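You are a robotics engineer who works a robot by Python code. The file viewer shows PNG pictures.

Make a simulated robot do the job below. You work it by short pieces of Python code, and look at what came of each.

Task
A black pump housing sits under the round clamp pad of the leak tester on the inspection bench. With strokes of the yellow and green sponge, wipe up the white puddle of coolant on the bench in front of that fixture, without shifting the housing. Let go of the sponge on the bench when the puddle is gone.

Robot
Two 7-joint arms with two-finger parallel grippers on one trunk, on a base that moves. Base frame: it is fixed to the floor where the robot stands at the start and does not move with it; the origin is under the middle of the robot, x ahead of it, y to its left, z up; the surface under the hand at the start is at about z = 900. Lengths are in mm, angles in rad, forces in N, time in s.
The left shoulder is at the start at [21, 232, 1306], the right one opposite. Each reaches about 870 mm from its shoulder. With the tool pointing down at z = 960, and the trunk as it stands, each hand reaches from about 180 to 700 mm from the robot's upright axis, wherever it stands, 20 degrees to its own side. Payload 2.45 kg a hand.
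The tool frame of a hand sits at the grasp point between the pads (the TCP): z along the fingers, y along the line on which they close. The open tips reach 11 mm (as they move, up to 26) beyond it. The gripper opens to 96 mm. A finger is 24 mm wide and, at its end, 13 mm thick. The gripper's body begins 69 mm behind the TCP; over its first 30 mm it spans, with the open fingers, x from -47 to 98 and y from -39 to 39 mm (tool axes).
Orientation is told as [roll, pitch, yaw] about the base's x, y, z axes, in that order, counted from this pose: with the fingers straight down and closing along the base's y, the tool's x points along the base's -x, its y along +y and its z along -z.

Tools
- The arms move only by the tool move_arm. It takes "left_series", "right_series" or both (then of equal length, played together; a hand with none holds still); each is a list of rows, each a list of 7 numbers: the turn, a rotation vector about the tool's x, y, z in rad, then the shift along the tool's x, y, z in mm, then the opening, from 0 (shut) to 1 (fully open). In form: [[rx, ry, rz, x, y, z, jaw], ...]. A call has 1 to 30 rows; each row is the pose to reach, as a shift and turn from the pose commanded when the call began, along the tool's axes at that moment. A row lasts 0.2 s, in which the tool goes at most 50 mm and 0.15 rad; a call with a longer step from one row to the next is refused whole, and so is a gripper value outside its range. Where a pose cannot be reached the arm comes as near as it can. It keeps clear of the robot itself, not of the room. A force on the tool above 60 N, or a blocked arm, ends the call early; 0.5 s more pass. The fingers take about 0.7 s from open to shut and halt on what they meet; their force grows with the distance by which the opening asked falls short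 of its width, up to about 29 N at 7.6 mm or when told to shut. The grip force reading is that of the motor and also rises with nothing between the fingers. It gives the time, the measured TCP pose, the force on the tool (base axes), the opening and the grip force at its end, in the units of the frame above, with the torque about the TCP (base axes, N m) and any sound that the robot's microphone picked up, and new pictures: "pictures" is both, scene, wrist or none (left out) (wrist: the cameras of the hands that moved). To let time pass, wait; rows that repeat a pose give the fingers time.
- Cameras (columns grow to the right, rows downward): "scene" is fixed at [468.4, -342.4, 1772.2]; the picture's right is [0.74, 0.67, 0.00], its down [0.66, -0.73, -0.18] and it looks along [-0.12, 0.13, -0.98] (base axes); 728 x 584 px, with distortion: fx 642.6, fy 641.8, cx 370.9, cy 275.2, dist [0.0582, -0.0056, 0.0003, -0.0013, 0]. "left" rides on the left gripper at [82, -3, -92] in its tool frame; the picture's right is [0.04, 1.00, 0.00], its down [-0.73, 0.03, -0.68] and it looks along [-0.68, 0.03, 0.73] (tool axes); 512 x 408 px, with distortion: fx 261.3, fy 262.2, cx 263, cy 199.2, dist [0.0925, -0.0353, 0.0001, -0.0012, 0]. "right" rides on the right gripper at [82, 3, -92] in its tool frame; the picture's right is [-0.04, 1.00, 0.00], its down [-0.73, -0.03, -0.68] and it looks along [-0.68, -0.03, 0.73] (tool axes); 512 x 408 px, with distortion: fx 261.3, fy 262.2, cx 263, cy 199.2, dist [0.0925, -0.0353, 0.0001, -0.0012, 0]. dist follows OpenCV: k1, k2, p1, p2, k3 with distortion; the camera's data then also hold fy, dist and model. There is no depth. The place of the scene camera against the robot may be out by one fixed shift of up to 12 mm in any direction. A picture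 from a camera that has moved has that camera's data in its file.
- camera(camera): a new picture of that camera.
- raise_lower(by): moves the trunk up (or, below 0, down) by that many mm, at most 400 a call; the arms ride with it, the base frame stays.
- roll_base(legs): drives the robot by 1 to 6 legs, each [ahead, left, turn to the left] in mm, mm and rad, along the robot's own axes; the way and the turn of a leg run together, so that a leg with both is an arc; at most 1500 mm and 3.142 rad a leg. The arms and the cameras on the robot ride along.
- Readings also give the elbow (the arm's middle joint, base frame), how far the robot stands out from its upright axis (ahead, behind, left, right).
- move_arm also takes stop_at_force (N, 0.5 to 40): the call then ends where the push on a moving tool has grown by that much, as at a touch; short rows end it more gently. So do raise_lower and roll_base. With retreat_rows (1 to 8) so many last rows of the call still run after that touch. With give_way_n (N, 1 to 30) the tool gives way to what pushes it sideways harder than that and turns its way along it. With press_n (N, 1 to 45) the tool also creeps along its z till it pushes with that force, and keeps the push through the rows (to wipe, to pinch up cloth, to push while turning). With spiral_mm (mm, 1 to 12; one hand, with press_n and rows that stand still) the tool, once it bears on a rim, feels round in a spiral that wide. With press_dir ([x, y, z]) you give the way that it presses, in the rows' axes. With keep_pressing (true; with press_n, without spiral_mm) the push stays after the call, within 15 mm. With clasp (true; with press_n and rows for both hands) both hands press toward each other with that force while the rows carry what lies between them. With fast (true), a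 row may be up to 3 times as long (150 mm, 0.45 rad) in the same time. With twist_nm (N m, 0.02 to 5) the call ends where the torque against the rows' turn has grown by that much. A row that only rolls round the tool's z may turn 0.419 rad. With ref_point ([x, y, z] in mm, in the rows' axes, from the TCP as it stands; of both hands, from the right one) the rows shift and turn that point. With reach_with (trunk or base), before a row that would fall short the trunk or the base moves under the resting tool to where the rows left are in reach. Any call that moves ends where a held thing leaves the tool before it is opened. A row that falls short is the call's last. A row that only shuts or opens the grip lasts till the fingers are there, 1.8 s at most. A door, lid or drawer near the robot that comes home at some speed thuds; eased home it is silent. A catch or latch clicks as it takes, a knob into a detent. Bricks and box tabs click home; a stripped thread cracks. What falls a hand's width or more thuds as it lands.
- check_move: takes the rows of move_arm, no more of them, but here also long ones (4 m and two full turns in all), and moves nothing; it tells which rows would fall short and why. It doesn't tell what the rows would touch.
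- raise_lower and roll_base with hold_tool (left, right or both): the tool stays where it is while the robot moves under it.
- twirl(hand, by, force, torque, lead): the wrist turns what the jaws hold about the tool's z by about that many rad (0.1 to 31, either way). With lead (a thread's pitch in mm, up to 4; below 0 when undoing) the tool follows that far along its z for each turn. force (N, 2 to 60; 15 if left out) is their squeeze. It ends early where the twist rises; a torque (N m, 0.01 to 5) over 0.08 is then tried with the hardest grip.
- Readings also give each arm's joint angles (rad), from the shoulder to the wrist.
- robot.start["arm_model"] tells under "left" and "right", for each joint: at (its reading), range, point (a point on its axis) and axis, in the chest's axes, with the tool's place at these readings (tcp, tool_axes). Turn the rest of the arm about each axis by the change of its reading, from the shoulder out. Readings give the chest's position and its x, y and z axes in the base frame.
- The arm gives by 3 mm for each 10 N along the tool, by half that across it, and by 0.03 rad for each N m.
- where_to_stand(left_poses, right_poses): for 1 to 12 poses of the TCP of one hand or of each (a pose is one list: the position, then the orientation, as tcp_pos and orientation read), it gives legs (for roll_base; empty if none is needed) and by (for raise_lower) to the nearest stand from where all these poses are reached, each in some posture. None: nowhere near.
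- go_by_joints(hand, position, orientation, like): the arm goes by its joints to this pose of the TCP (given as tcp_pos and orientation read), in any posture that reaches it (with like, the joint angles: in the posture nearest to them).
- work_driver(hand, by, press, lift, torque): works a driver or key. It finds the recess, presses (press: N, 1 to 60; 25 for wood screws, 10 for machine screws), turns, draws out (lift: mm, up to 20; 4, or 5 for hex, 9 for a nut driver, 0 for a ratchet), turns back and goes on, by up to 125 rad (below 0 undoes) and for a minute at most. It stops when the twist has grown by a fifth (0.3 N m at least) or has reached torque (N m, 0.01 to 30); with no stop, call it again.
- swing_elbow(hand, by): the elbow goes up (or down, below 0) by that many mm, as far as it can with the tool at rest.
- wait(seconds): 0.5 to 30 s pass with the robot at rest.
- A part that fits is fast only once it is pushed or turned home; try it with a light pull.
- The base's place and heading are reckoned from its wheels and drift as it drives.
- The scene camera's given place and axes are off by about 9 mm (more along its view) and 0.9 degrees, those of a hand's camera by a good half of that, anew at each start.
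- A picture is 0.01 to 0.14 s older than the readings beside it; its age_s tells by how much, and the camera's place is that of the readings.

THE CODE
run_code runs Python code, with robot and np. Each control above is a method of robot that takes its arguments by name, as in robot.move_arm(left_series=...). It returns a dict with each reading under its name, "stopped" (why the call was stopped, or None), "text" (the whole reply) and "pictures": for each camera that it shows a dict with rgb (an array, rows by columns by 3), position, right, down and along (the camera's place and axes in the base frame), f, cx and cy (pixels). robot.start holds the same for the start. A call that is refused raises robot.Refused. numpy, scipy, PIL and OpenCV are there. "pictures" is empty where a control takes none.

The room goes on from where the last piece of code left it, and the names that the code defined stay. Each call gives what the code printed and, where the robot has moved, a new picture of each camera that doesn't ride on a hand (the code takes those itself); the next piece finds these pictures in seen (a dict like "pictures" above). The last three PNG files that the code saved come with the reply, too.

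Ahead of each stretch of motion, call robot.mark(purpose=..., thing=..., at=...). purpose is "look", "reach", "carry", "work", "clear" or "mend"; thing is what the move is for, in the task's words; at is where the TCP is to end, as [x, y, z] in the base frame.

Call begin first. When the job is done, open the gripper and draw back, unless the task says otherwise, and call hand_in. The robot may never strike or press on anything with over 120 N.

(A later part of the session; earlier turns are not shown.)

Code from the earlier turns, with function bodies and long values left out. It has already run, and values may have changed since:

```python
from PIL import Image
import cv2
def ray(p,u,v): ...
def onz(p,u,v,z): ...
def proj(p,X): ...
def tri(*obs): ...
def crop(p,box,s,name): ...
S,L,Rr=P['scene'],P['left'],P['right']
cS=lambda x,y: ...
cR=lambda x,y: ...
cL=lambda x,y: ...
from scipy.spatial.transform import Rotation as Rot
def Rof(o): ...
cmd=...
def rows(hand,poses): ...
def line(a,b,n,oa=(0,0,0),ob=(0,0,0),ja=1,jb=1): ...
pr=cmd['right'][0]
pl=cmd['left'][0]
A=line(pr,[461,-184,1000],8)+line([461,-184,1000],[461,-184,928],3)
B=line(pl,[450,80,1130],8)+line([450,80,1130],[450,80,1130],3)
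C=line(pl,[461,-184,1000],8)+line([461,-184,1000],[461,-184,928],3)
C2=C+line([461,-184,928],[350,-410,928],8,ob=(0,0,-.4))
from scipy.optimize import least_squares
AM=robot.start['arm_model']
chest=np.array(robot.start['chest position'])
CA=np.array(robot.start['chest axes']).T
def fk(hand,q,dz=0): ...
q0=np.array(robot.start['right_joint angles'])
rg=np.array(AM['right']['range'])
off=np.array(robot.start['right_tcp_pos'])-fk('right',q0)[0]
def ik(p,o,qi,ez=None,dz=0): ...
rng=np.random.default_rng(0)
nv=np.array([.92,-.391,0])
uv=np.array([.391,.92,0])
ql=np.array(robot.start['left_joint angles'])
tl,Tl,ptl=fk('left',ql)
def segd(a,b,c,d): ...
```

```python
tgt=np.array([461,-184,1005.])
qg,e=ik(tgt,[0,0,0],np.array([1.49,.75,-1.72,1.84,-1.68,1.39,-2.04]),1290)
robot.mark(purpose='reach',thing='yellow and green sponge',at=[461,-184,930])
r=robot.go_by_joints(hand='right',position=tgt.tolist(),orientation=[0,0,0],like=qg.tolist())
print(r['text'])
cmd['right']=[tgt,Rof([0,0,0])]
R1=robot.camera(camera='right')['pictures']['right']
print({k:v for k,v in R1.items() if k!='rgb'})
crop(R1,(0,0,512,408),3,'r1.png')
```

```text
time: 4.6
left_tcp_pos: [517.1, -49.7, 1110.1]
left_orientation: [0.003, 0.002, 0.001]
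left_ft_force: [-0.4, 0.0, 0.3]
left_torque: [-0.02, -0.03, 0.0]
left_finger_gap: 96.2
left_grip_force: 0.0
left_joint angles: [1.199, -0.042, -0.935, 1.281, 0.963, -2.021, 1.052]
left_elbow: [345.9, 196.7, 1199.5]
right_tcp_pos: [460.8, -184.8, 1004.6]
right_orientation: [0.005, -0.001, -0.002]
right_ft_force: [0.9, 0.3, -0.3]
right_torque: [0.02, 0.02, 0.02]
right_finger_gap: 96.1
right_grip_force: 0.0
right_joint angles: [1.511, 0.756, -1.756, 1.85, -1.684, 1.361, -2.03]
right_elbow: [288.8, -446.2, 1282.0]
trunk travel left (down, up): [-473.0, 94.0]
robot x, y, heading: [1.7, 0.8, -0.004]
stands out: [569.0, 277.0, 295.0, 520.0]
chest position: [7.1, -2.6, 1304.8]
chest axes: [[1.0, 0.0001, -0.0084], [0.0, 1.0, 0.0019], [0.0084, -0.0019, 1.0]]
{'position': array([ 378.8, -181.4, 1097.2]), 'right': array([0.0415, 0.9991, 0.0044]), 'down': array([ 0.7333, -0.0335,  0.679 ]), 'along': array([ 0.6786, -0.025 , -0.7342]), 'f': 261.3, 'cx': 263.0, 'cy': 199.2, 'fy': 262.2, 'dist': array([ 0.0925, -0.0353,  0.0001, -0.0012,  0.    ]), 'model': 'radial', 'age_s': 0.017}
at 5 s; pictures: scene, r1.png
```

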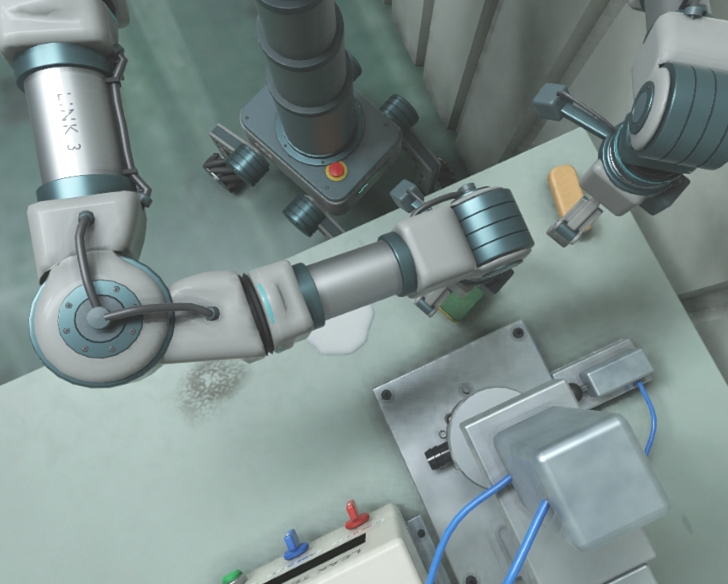

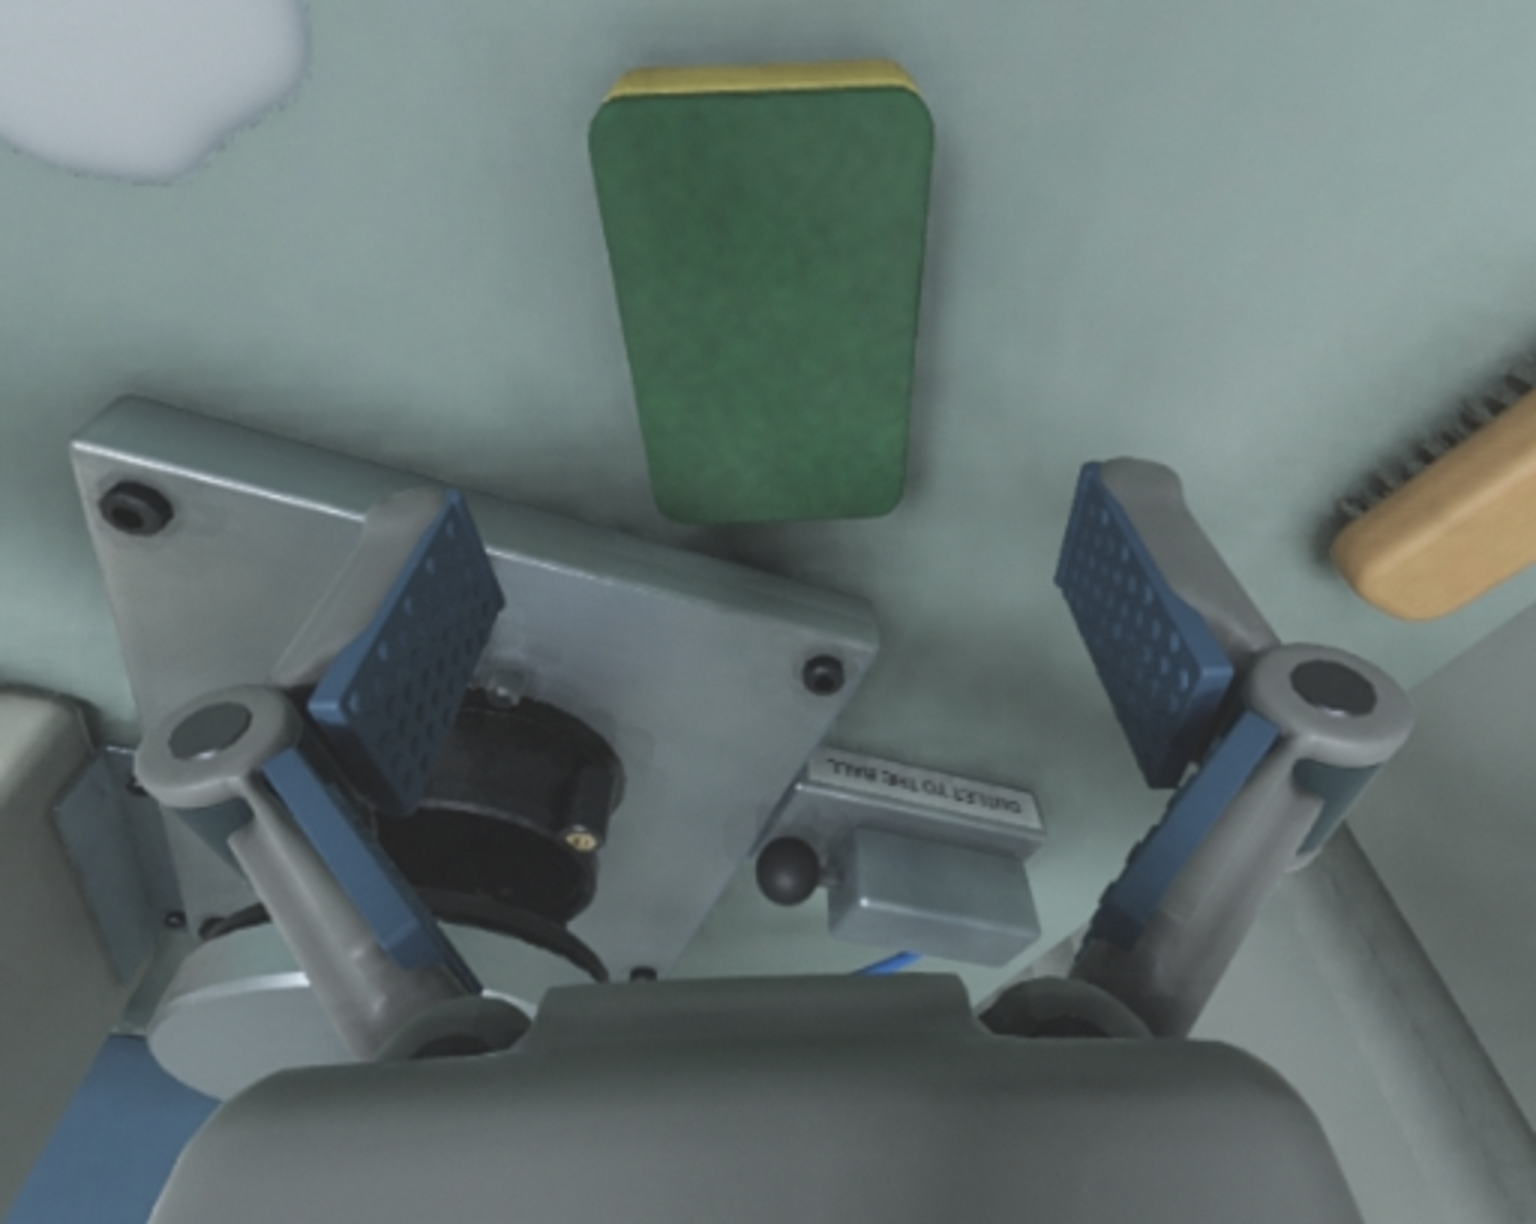

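```python
c1=lambda x,y:(x/3-1/3,y/3-1/3)
print('near right top',tri((Rr,*cR(797,437)),(R1,*c1(584,99))))
print('near left top',tri((Rr,*cR(1122,420)),(R1,*c1(937,85))))
print('far left top',tri((Rr,*cR(930,781)),(R1,*c1(902,517))),tri((L,*cL(781,273)),(R1,*c1(902,517))))
print('far right top',tri((L,*cL(412,238)),(R1,*c1(660,525))))
print('near right bottom',tri((Rr,*cR(755,392)),(R1,*c1(612,69))))
print('near left bottom',tri((Rr,*cR(1038,374)),(R1,*c1(908,59))))
print('plate bottom corner',tri((Rr,*cR(150,672)),(R1,*c1(127,393))))
print('plate top corner',tri((Rr,*cR(152,718)),(R1,*c1(71,444))))
print('bolt',tri((Rr,*cR(180,780)),(R1,*c1(130,511))), tri((L,*cL(760,600)),(R1,*c1(822,677))))
print('plate bottom corner2',tri((L,*cL(865,520)),(R1,*c1(874,603))))
for z in (918,922,926,930):
    print(z,[onz(R1,*c1(*c),z)[:2].round(1) for c in [(584,99),(937,85),(902,517),(660,525)]])
for z in (890,895,900):
    print(z,[onz(R1,*c1(*c),z)[:2].round(1) for c in [(612,69),(908,59),(310,40),(170,183)]])
```

```text
near right top (array([ 410.8, -219.8,  924.4]), [np.float64(0.7), np.float64(0.7)])
near left top (array([ 410.5, -154.8,  926.4]), [np.float64(1.0), np.float64(1.0)])
far left top (array([ 505.1, -156.1,  928.7]), [np.float64(1.0), np.float64(1.0)]) (array([ 514.1, -153.6,  917. ]), [np.float64(1.2), np.float64(1.2)])
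far right top (array([ 513.4, -221.8,  916.3]), [np.float64(2.4), np.float64(2.4)])
near right bottom (array([ 411.1, -218.8,  898.2]), [np.float64(0.3), np.float64(0.3)])
near left bottom (array([ 411.3, -157. ,  898.4]), [np.float64(0.9), np.float64(0.9)])
plate bottom corner (array([ 479. , -359.4,  900.4]), [np.float64(0.2), np.float64(0.2)])
plate top corner (array([ 479.7, -359.9,  922.7]), [np.float64(1.0), np.float64(1.0)])
bolt (array([ 496. , -352.5,  928.4]), [np.float64(0.9), np.float64(0.9)]) (array([ 582.2, -176.6,  915.2]), [np.float64(2.1), np.float64(2.1)])
plate bottom corner2 (array([ 573.4, -157.2,  888.9]), [np.float64(1.4), np.float64(1.4)])
918 [array([ 412.7, -221.5]), array([ 413.1, -154. ]), array([ 514.5, -154.4]), array([ 514.3, -223.4])]
922 [array([ 411.9, -220.6]), array([ 412.3, -154.6]), array([ 511.5, -155. ]), array([ 511.2, -222.4])]
926 [array([ 411.2, -219.7]), array([ 411.6, -155.2]), array([ 508.4, -155.7]), array([ 508.2, -221.5])]
930 [array([ 410.4, -218.8]), array([ 410.8, -155.8]), array([ 505.4, -156.3]), array([ 505.2, -220.6])]
890 [array([ 412.8, -220.4]), array([ 413.5, -156.4]), array([ 406.5, -282.5]), array([ 432.6, -326.9])]
895 [array([ 412. , -219.5]), array([ 412.7, -157. ]), array([ 405.8, -280. ]), array([ 431.3, -323.4])]
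900 [array([ 411.1, -218.6]), array([ 411.9, -157.6]), array([ 405.1, -277.6]), array([ 430. , -319.9])]
at 5 s; pictures: none, as the robot has not moved
```

```python
def go(poses,hand='right',**kw):
    r=robot.move_arm(**{hand+'_series':rows(hand,poses)},**kw)
    if r['stopped'] is None and 'press_n' not in kw:
        cmd[hand]=[np.array(poses[-1][0],float),Rof(poses[-1][1])]
    else:
        cmd[hand]=[np.array(r[hand+'_tcp_pos'],float),Rof(r[hand+'_orientation'])]
    print('stopped',r['stopped'],{k:v for k,v in r.items() if k.startswith(hand) or k=='time'})
    return r
robot.mark(purpose='reach',thing='yellow and green sponge',at=[460,-187.5,931])
O=[0,0,0]
r=go([([460.5,-186,988],O,1),([460,-187.5,964],O,1),([460,-187.5,944],O,.97),([460,-187.5,934],O,.93),([460,-187.5,931],O,.9),([460,-187.5,931],O,.56)],pictures='wrist')
print(r['text'])
R2=r['pictures']['right'];crop(R2,(0,0,512,408),3,'r2.png')
```

```text
stopped None {'time': 6.6, 'right_tcp_pos': [460.7, -187.0, 932.0], 'right_orientation': [0.0, 0.0, -0.002], 'right_ft_force': [-0.6, 0.8, 2.8], 'right_torque': [-0.02, 0.02, 0.02], 'right_finger_gap': 55.4, 'right_grip_force': 5.4, 'right_joint angles': [1.388, 0.721, -1.803, 1.763, -1.792, 1.251, -2.044], 'right_elbow': [291.6, -437.6, 1245.6], "right joints allow a turn about the tool's z of": [5.585, -0.873]}
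time: 6.6
left_tcp_pos: [516.9, -49.5, 1110.2]
left_orientation: [0.003, 0.002, 0.001]
left_ft_force: [-0.2, -0.6, 1.0]
left_torque: [0.03, -0.02, 0.0]
left_finger_gap: 96.2
left_grip_force: 0.1
left_joint angles: [1.199, -0.042, -0.935, 1.279, 0.963, -2.019, 1.052]
left_elbow: [345.9, 196.7, 1199.5]
right_tcp_pos: [460.7, -187.0, 932.0]
right_orientation: [0.0, 0.0, -0.002]
right_ft_force: [-0.6, 0.8, 2.8]
right_torque: [-0.02, 0.02, 0.02]
right_finger_gap: 55.4
right_grip_force: 5.4
right_joint angles: [1.388, 0.721, -1.803, 1.763, -1.792, 1.251, -2.044]
right_elbow: [291.6, -437.6, 1245.6]
right joints allow a turn about the tool's z of: [5.585, -0.873]
trunk travel left (down, up): [-473.0, 94.0]
robot x, y, heading: [1.7, 0.8, -0.004]
stands out: [569.0, 277.0, 296.0, 512.0]
chest position: [6.8, -2.3, 1304.8]
chest axes: [[1.0, 0.0, -0.0082], [0.0, 1.0, 0.0017], [0.0082, -0.0017, 1.0]]
at 7 s; pictures: scene, r2.png
```

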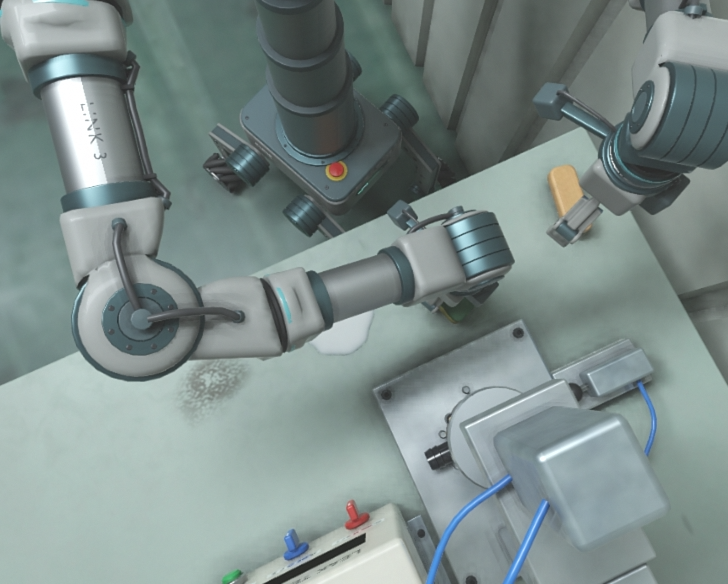

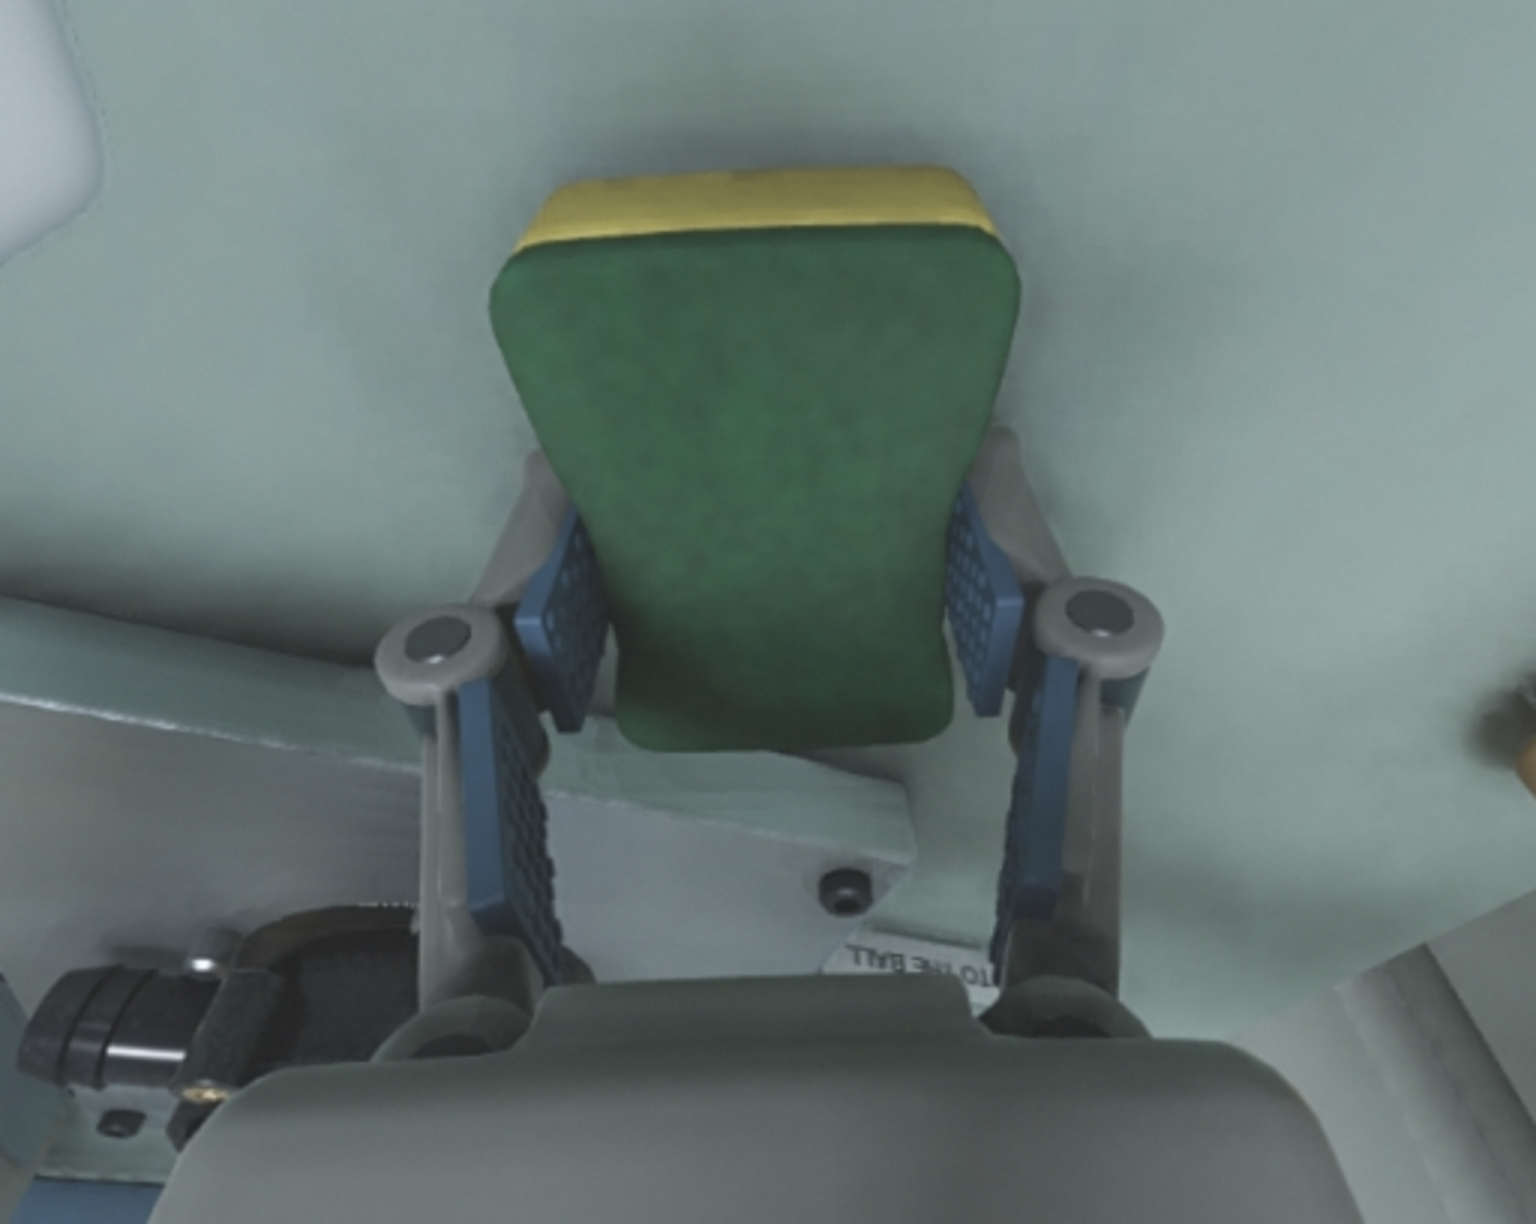

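```python
def UN(u,n,z): return uv*u+nv*n+np.array([0,0,z])
YAW=-0.40;J=0.45
st=UN(-52,482,934)
robot.mark(purpose='carry',thing='yellow and green sponge',at=st.round().tolist())
p0=np.array([460,-187.5,931.])
def mix(t,z): 
    p=p0+(st-p0)*t;p[2]=z;return (p,[0,0,YAW*t],J)
r=go([(p0,O,J),mix(.03,941),mix(.28,949),mix(.6,950),mix(.88,945),mix(1,938),mix(1,934)],pictures='wrist')
R3=r['pictures']['right'];crop(R3,(0,0,512,408),3,'r3.png')
```

```text
stopped None {'time': 8.9, 'right_tcp_pos': [421.2, -237.1, 934.5], 'right_orientation': [0.002, 0.003, -0.401], 'right_ft_force': [0.6, 0.2, 2.4], 'right_torque': [-0.02, 0.0, 0.03], 'right_finger_gap': 45.2, 'right_grip_force': 8.3, 'right_joint angles': [1.389, 0.901, -1.82, 1.922, -1.829, 1.243, -1.662], 'right_elbow': [252.4, -481.2, 1255.4], "right joints allow a turn about the tool's z of": [4.712, -1.222]}
at 9 s; pictures: scene, r3.png
```

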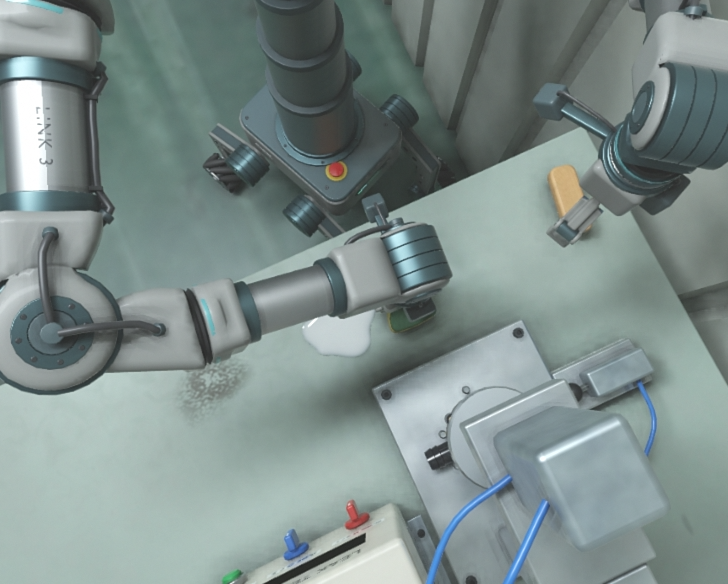

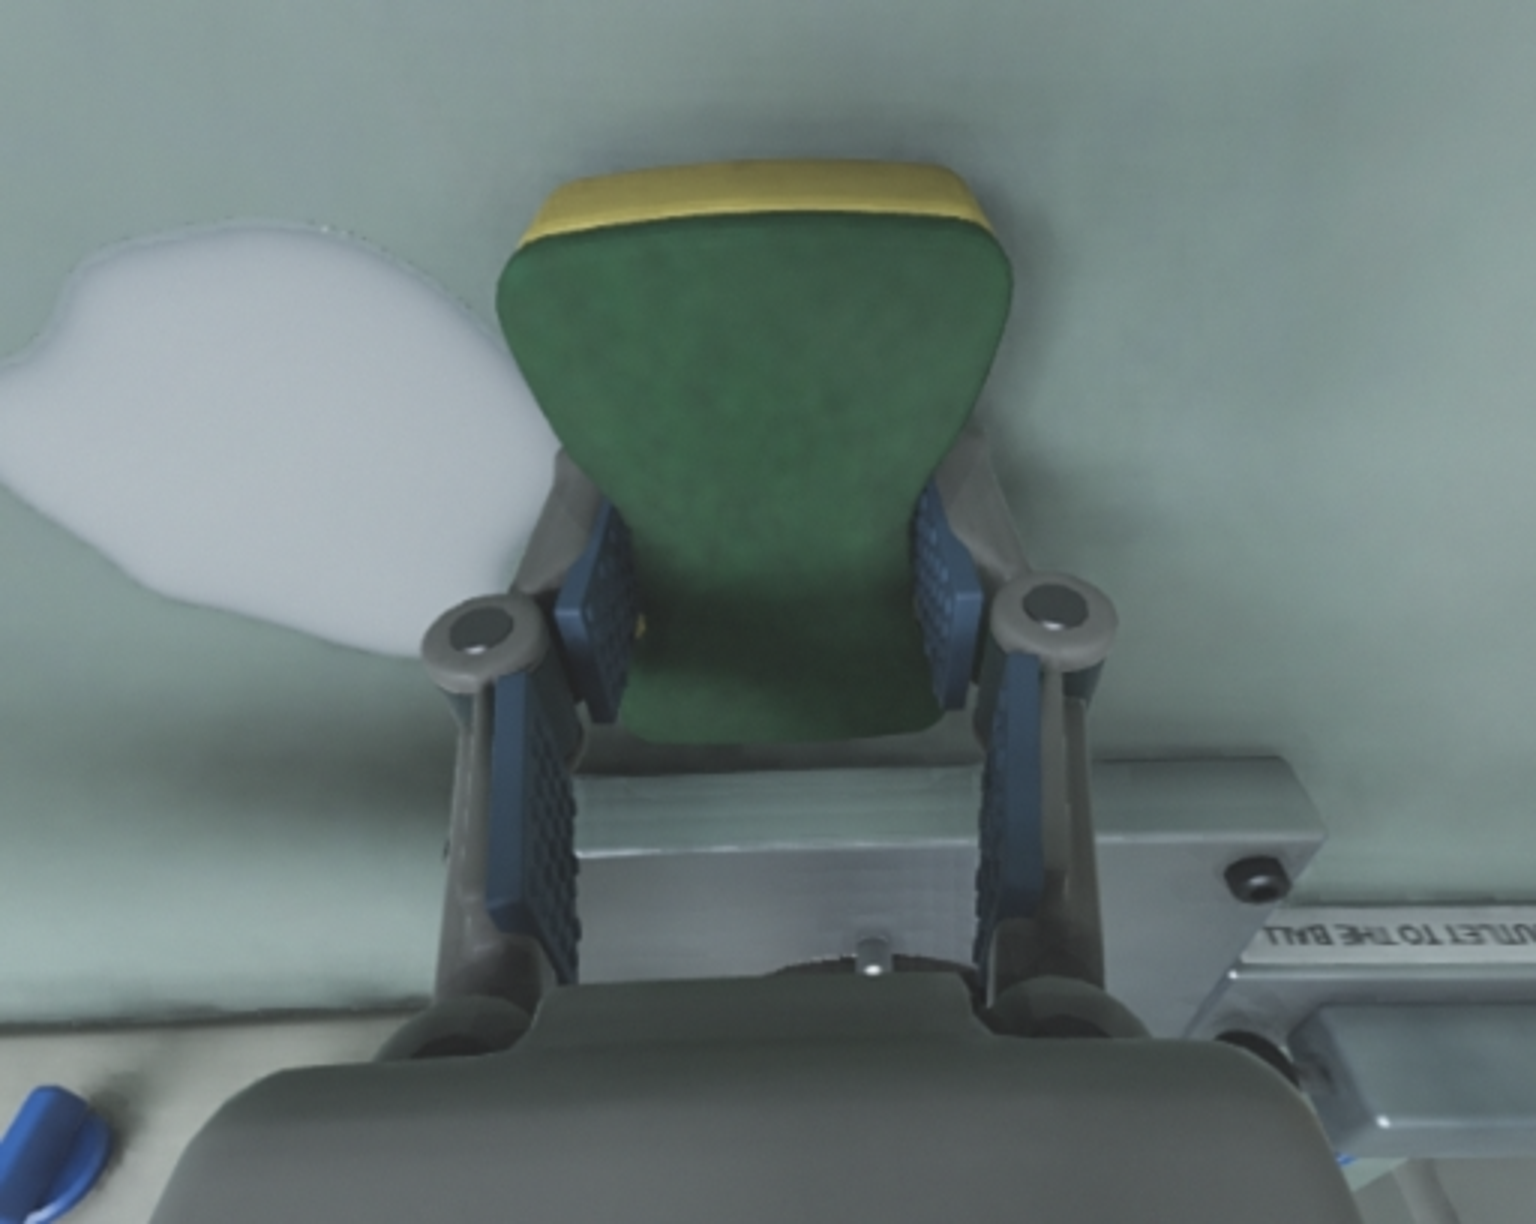

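```python
for c in [(260,220),(80,265),(0,360),(0,483),(160,592),(420,657),(555,440),(750,160),(900,764)]:
    X=onz(R3,*c1(*c),900);print(c,'u',round(X@uv),'n',round(X@nv))
X=onz(R3,*c1(780,742),928);print('sponge far',X@nv)
Oy=[0,0,YAW]
stroke=line(UN(-52,482,934),UN(-218,482,934),16,Oy,Oy,J,J)
print(robot.check_move(right_series=rows('right',stroke))['text'])
```

```text
(260, 220) u -129 n 435
(80, 265) u -159 n 441
(0, 360) u -181 n 456
(0, 483) u -198 n 480
(160, 592) u -185 n 507
(420, 657) u -140 n 529
(555, 440) u -95 n 473
(750, 160) u -56 n 429
(900, 764) u -26 n 577
sponge far 528.7264354445565
every row is in reach
at 9 s; pictures: scene
```

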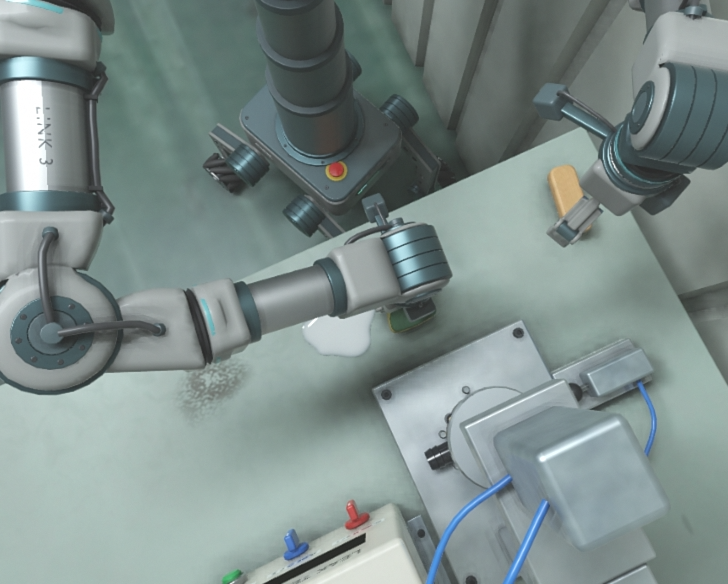

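```python
stroke=[(UN(u,n,934),Oy,J) for u,n in zip(np.linspace(-52,-220,16)[1:],[485,488,490]+[491]*12)]
robot.mark(purpose='work',thing='white puddle of coolant',at=UN(-220,491,931).round().tolist())
r=go(stroke,press_n=5,pictures='wrist')
print(r['text'])
R4=r['pictures']['right'];crop(R4,(0,0,512,408),3,'r4.png')
```

```text
stopped None {'time': 12.4, 'right_tcp_pos': [366.5, -393.1, 931.7], 'right_orientation': [0.008, 0.002, -0.4], 'right_ft_force': [1.3, 1.9, 4.1], 'right_torque': [0.06, -0.02, 0.01], 'right_finger_gap': 45.2, 'right_grip_force': 7.8, 'right_joint angles': [1.353, 1.337, -1.826, 1.991, -1.824, 1.161, -2.028], 'right_elbow': [125.1, -559.5, 1272.9], "right joints allow a turn about the tool's z of": [5.061, -0.873]}
time: 12.4
left_tcp_pos: [516.9, -49.5, 1110.2]
left_orientation: [0.003, 0.002, 0.001]
left_ft_force: [-0.5, 0.2, -0.1]
left_torque: [0.0, 0.01, 0.01]
left_finger_gap: 96.2
left_grip_force: 0.0
left_joint angles: [1.203, -0.042, -0.934, 1.278, 0.963, -2.021, 1.051]
left_elbow: [345.7, 193.5, 1196.4]
right_tcp_pos: [366.5, -393.1, 931.7]
right_orientation: [0.008, 0.002, -0.4]
right_ft_force: [1.3, 1.9, 4.1]
right_torque: [0.06, -0.02, 0.01]
right_finger_gap: 45.2
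right_grip_force: 7.8
right_joint angles: [1.353, 1.337, -1.826, 1.991, -1.824, 1.161, -2.028]
right_elbow: [125.1, -559.5, 1272.9]
right joints allow a turn about the tool's z of: [5.061, -0.873]
trunk travel left (down, up): [-473.0, 94.0]
robot x, y, heading: [1.7, 0.8, -0.004]
stands out: [569.0, 277.0, 295.0, 633.0]
chest position: [6.3, -2.7, 1303.6]
chest axes: [[1.0, 0.0001, -0.0076], [-0.0001, 1.0, 0.0021], [0.0076, -0.0021, 1.0]]
at 12 s; pictures: scene, r4.png
```

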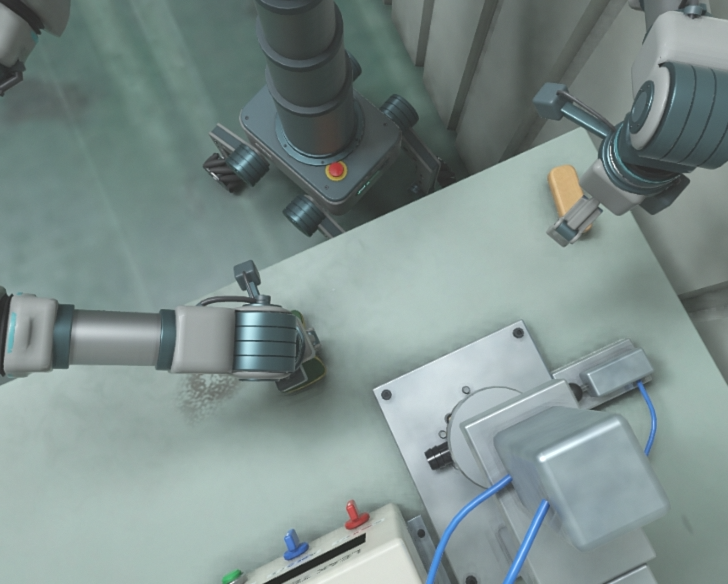

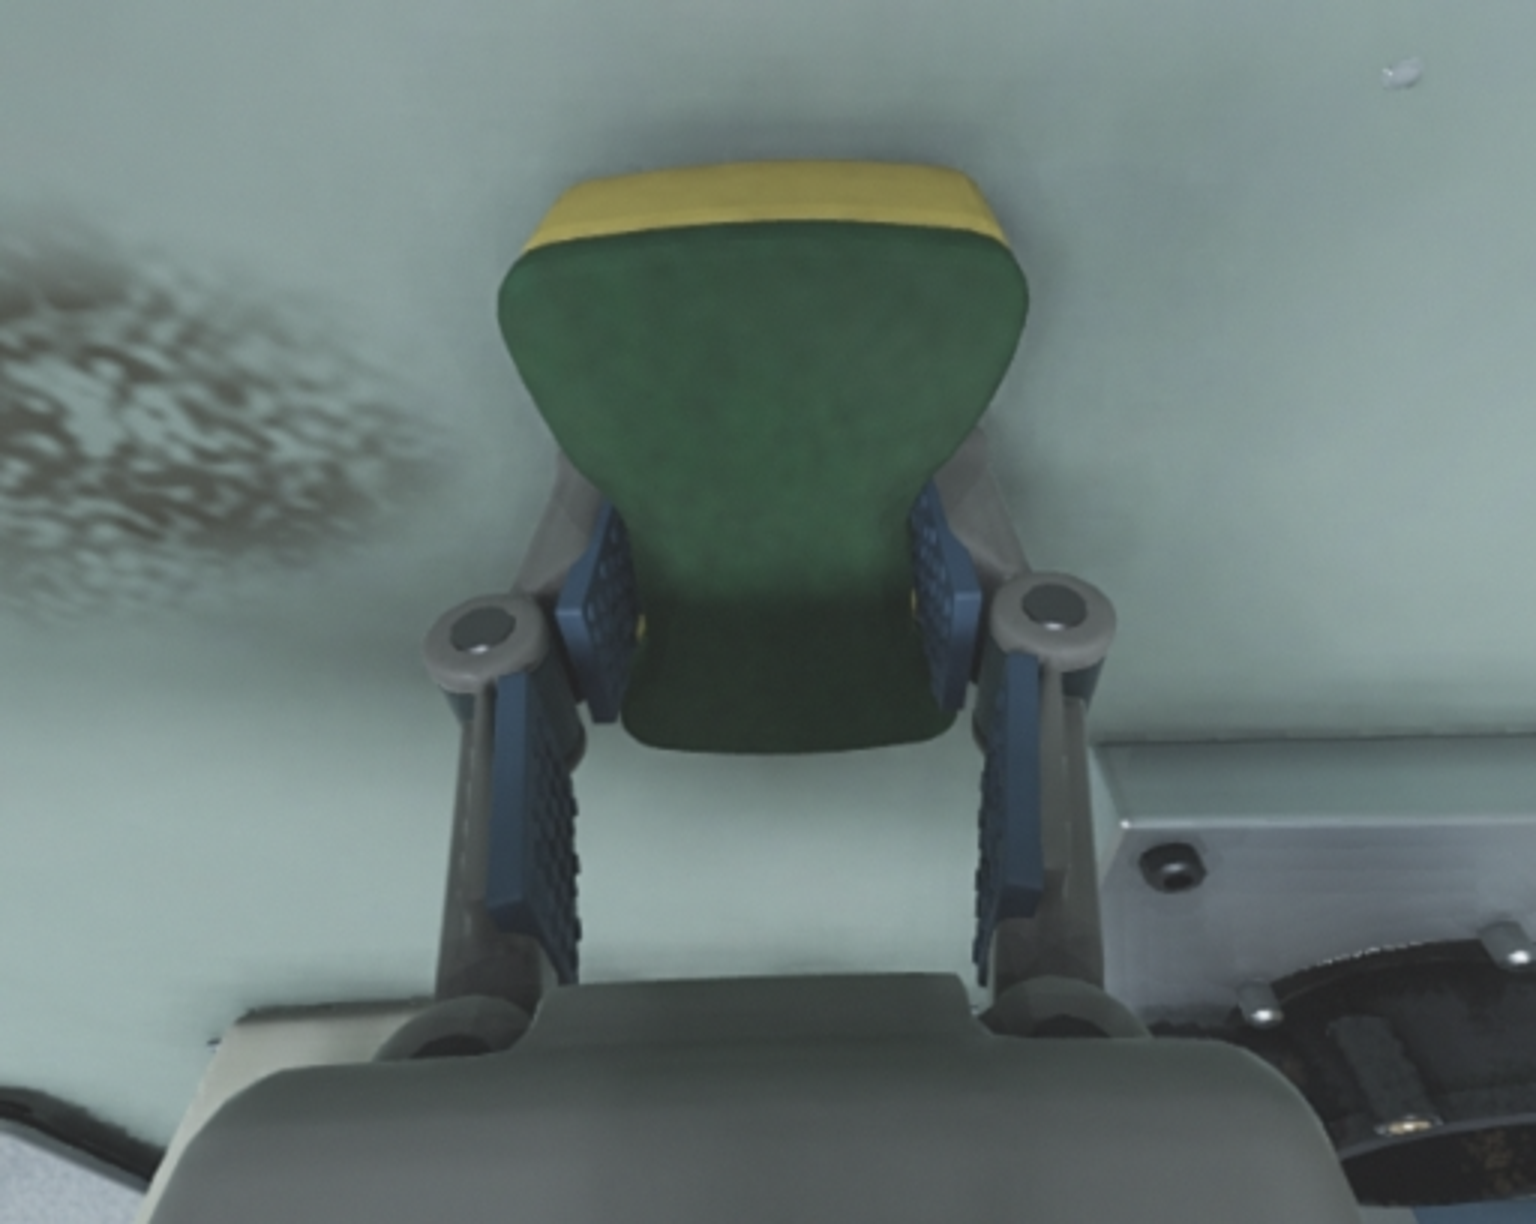

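```python
X=onz(R4,*c1(1402,73),900);print('drop u,n',X@uv,X@nv)
X=onz(R4,*c1(440,460),900);print('stain edge u,n',X@uv,X@nv)
def ortho(p,name,u0=-300,u1=60,n0=370,n1=600,s=4,gain=3):
    U,N=np.meshgrid(np.arange(u0,u1,1/s*2),np.arange(n0,n1,1/s*2))
    X=U.reshape(-1,1)*uv+N.reshape(-1,1)*nv+[0,0,900]
    px=proj(p,X).reshape(*U.shape,2).astype(np.float32)
    im=cv2.remap(p['rgb'],px[...,0],px[...,1],cv2.INTER_CUBIC).astype(float)
    m=np.median(im[im.sum(2)>0],0)
    im=np.clip((im-m)*gain+128,0,255).astype(np.uint8)
    Image.fromarray(im).resize((im.shape[1]*2,im.shape[0]*2),Image.BICUBIC).save(name)
ortho(R4,'o1.png');ortho(seen['scene'],'o2.png')
```

```text
drop u,n -137.5378441535715 433.2526455786608
stain edge u,n -282.29426770943354 484.91488932756306
at 12 s; pictures: o1.png, o2.png
```

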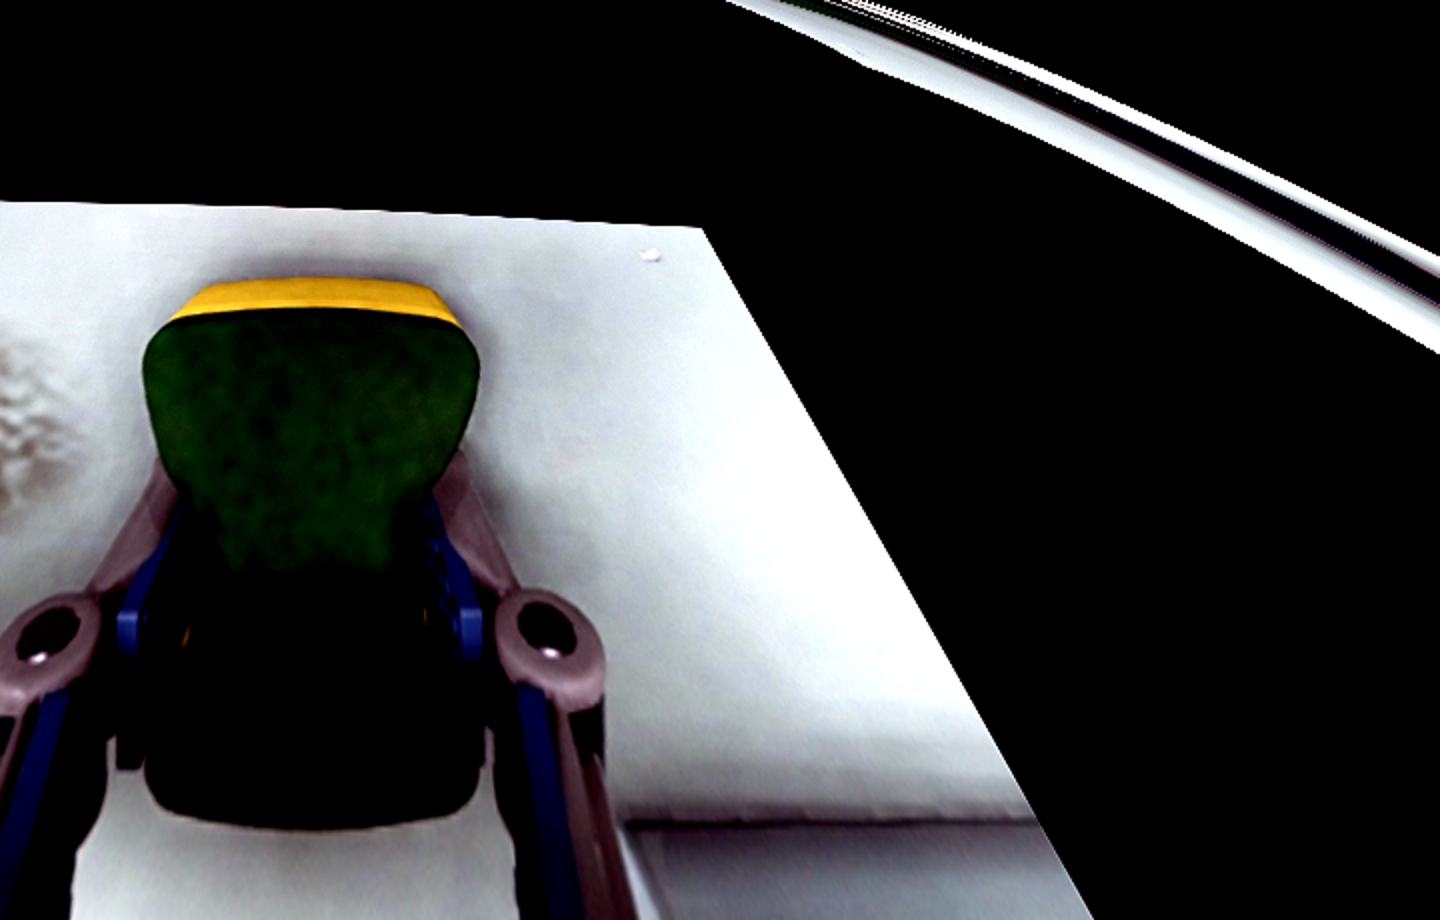

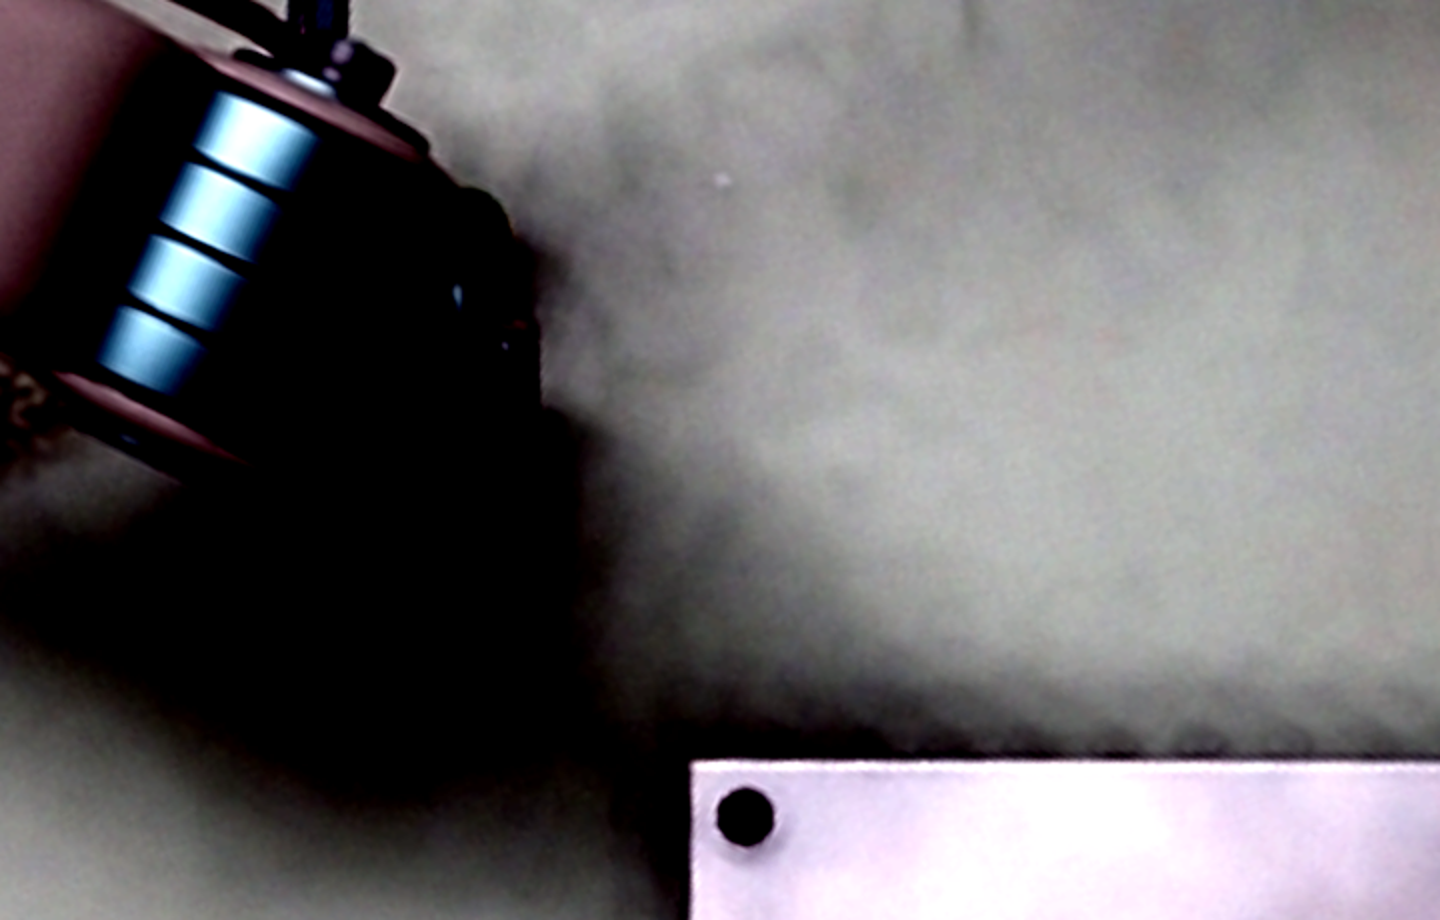

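```python
cmd['right']=[UN(-220,491,931),Rof(Oy)]
us=np.linspace(-220,-64,15)[1:]
ns=[484,476,470,467]+[466]*7+[468,471,475]
stroke=[(UN(u,n,931),Oy,J) for u,n in zip(us,ns)]
robot.mark(purpose='work',thing='white puddle of coolant',at=UN(-64,475,931).round().tolist())
r=go(stroke,press_n=5,pictures='wrist')
cmd['right']=[UN(-64,475,r['right_tcp_pos'][2]-1),Rof(Oy)]
R5=r['pictures']['right'];crop(R5,(0,0,512,408),3,'r5.png')
ortho(R5,'o1.png',gain=2.5)
```

```text
stopped None {'time': 15.7, 'right_tcp_pos': [409.7, -246.1, 930.5], 'right_orientation': [-0.004, 0.004, -0.399], 'right_ft_force': [-2.5, -1.6, 5.6], 'right_torque': [-0.08, 0.01, -0.02], 'right_finger_gap': 45.2, 'right_grip_force': 7.7, 'right_joint angles': [1.323, 0.942, -1.756, 1.955, -1.864, 1.274, -1.67], 'right_elbow': [237.2, -492.4, 1242.5], "right joints allow a turn about the tool's z of": [4.712, -1.396]}
at 16 s; pictures: scene, r5.png, o1.png
```

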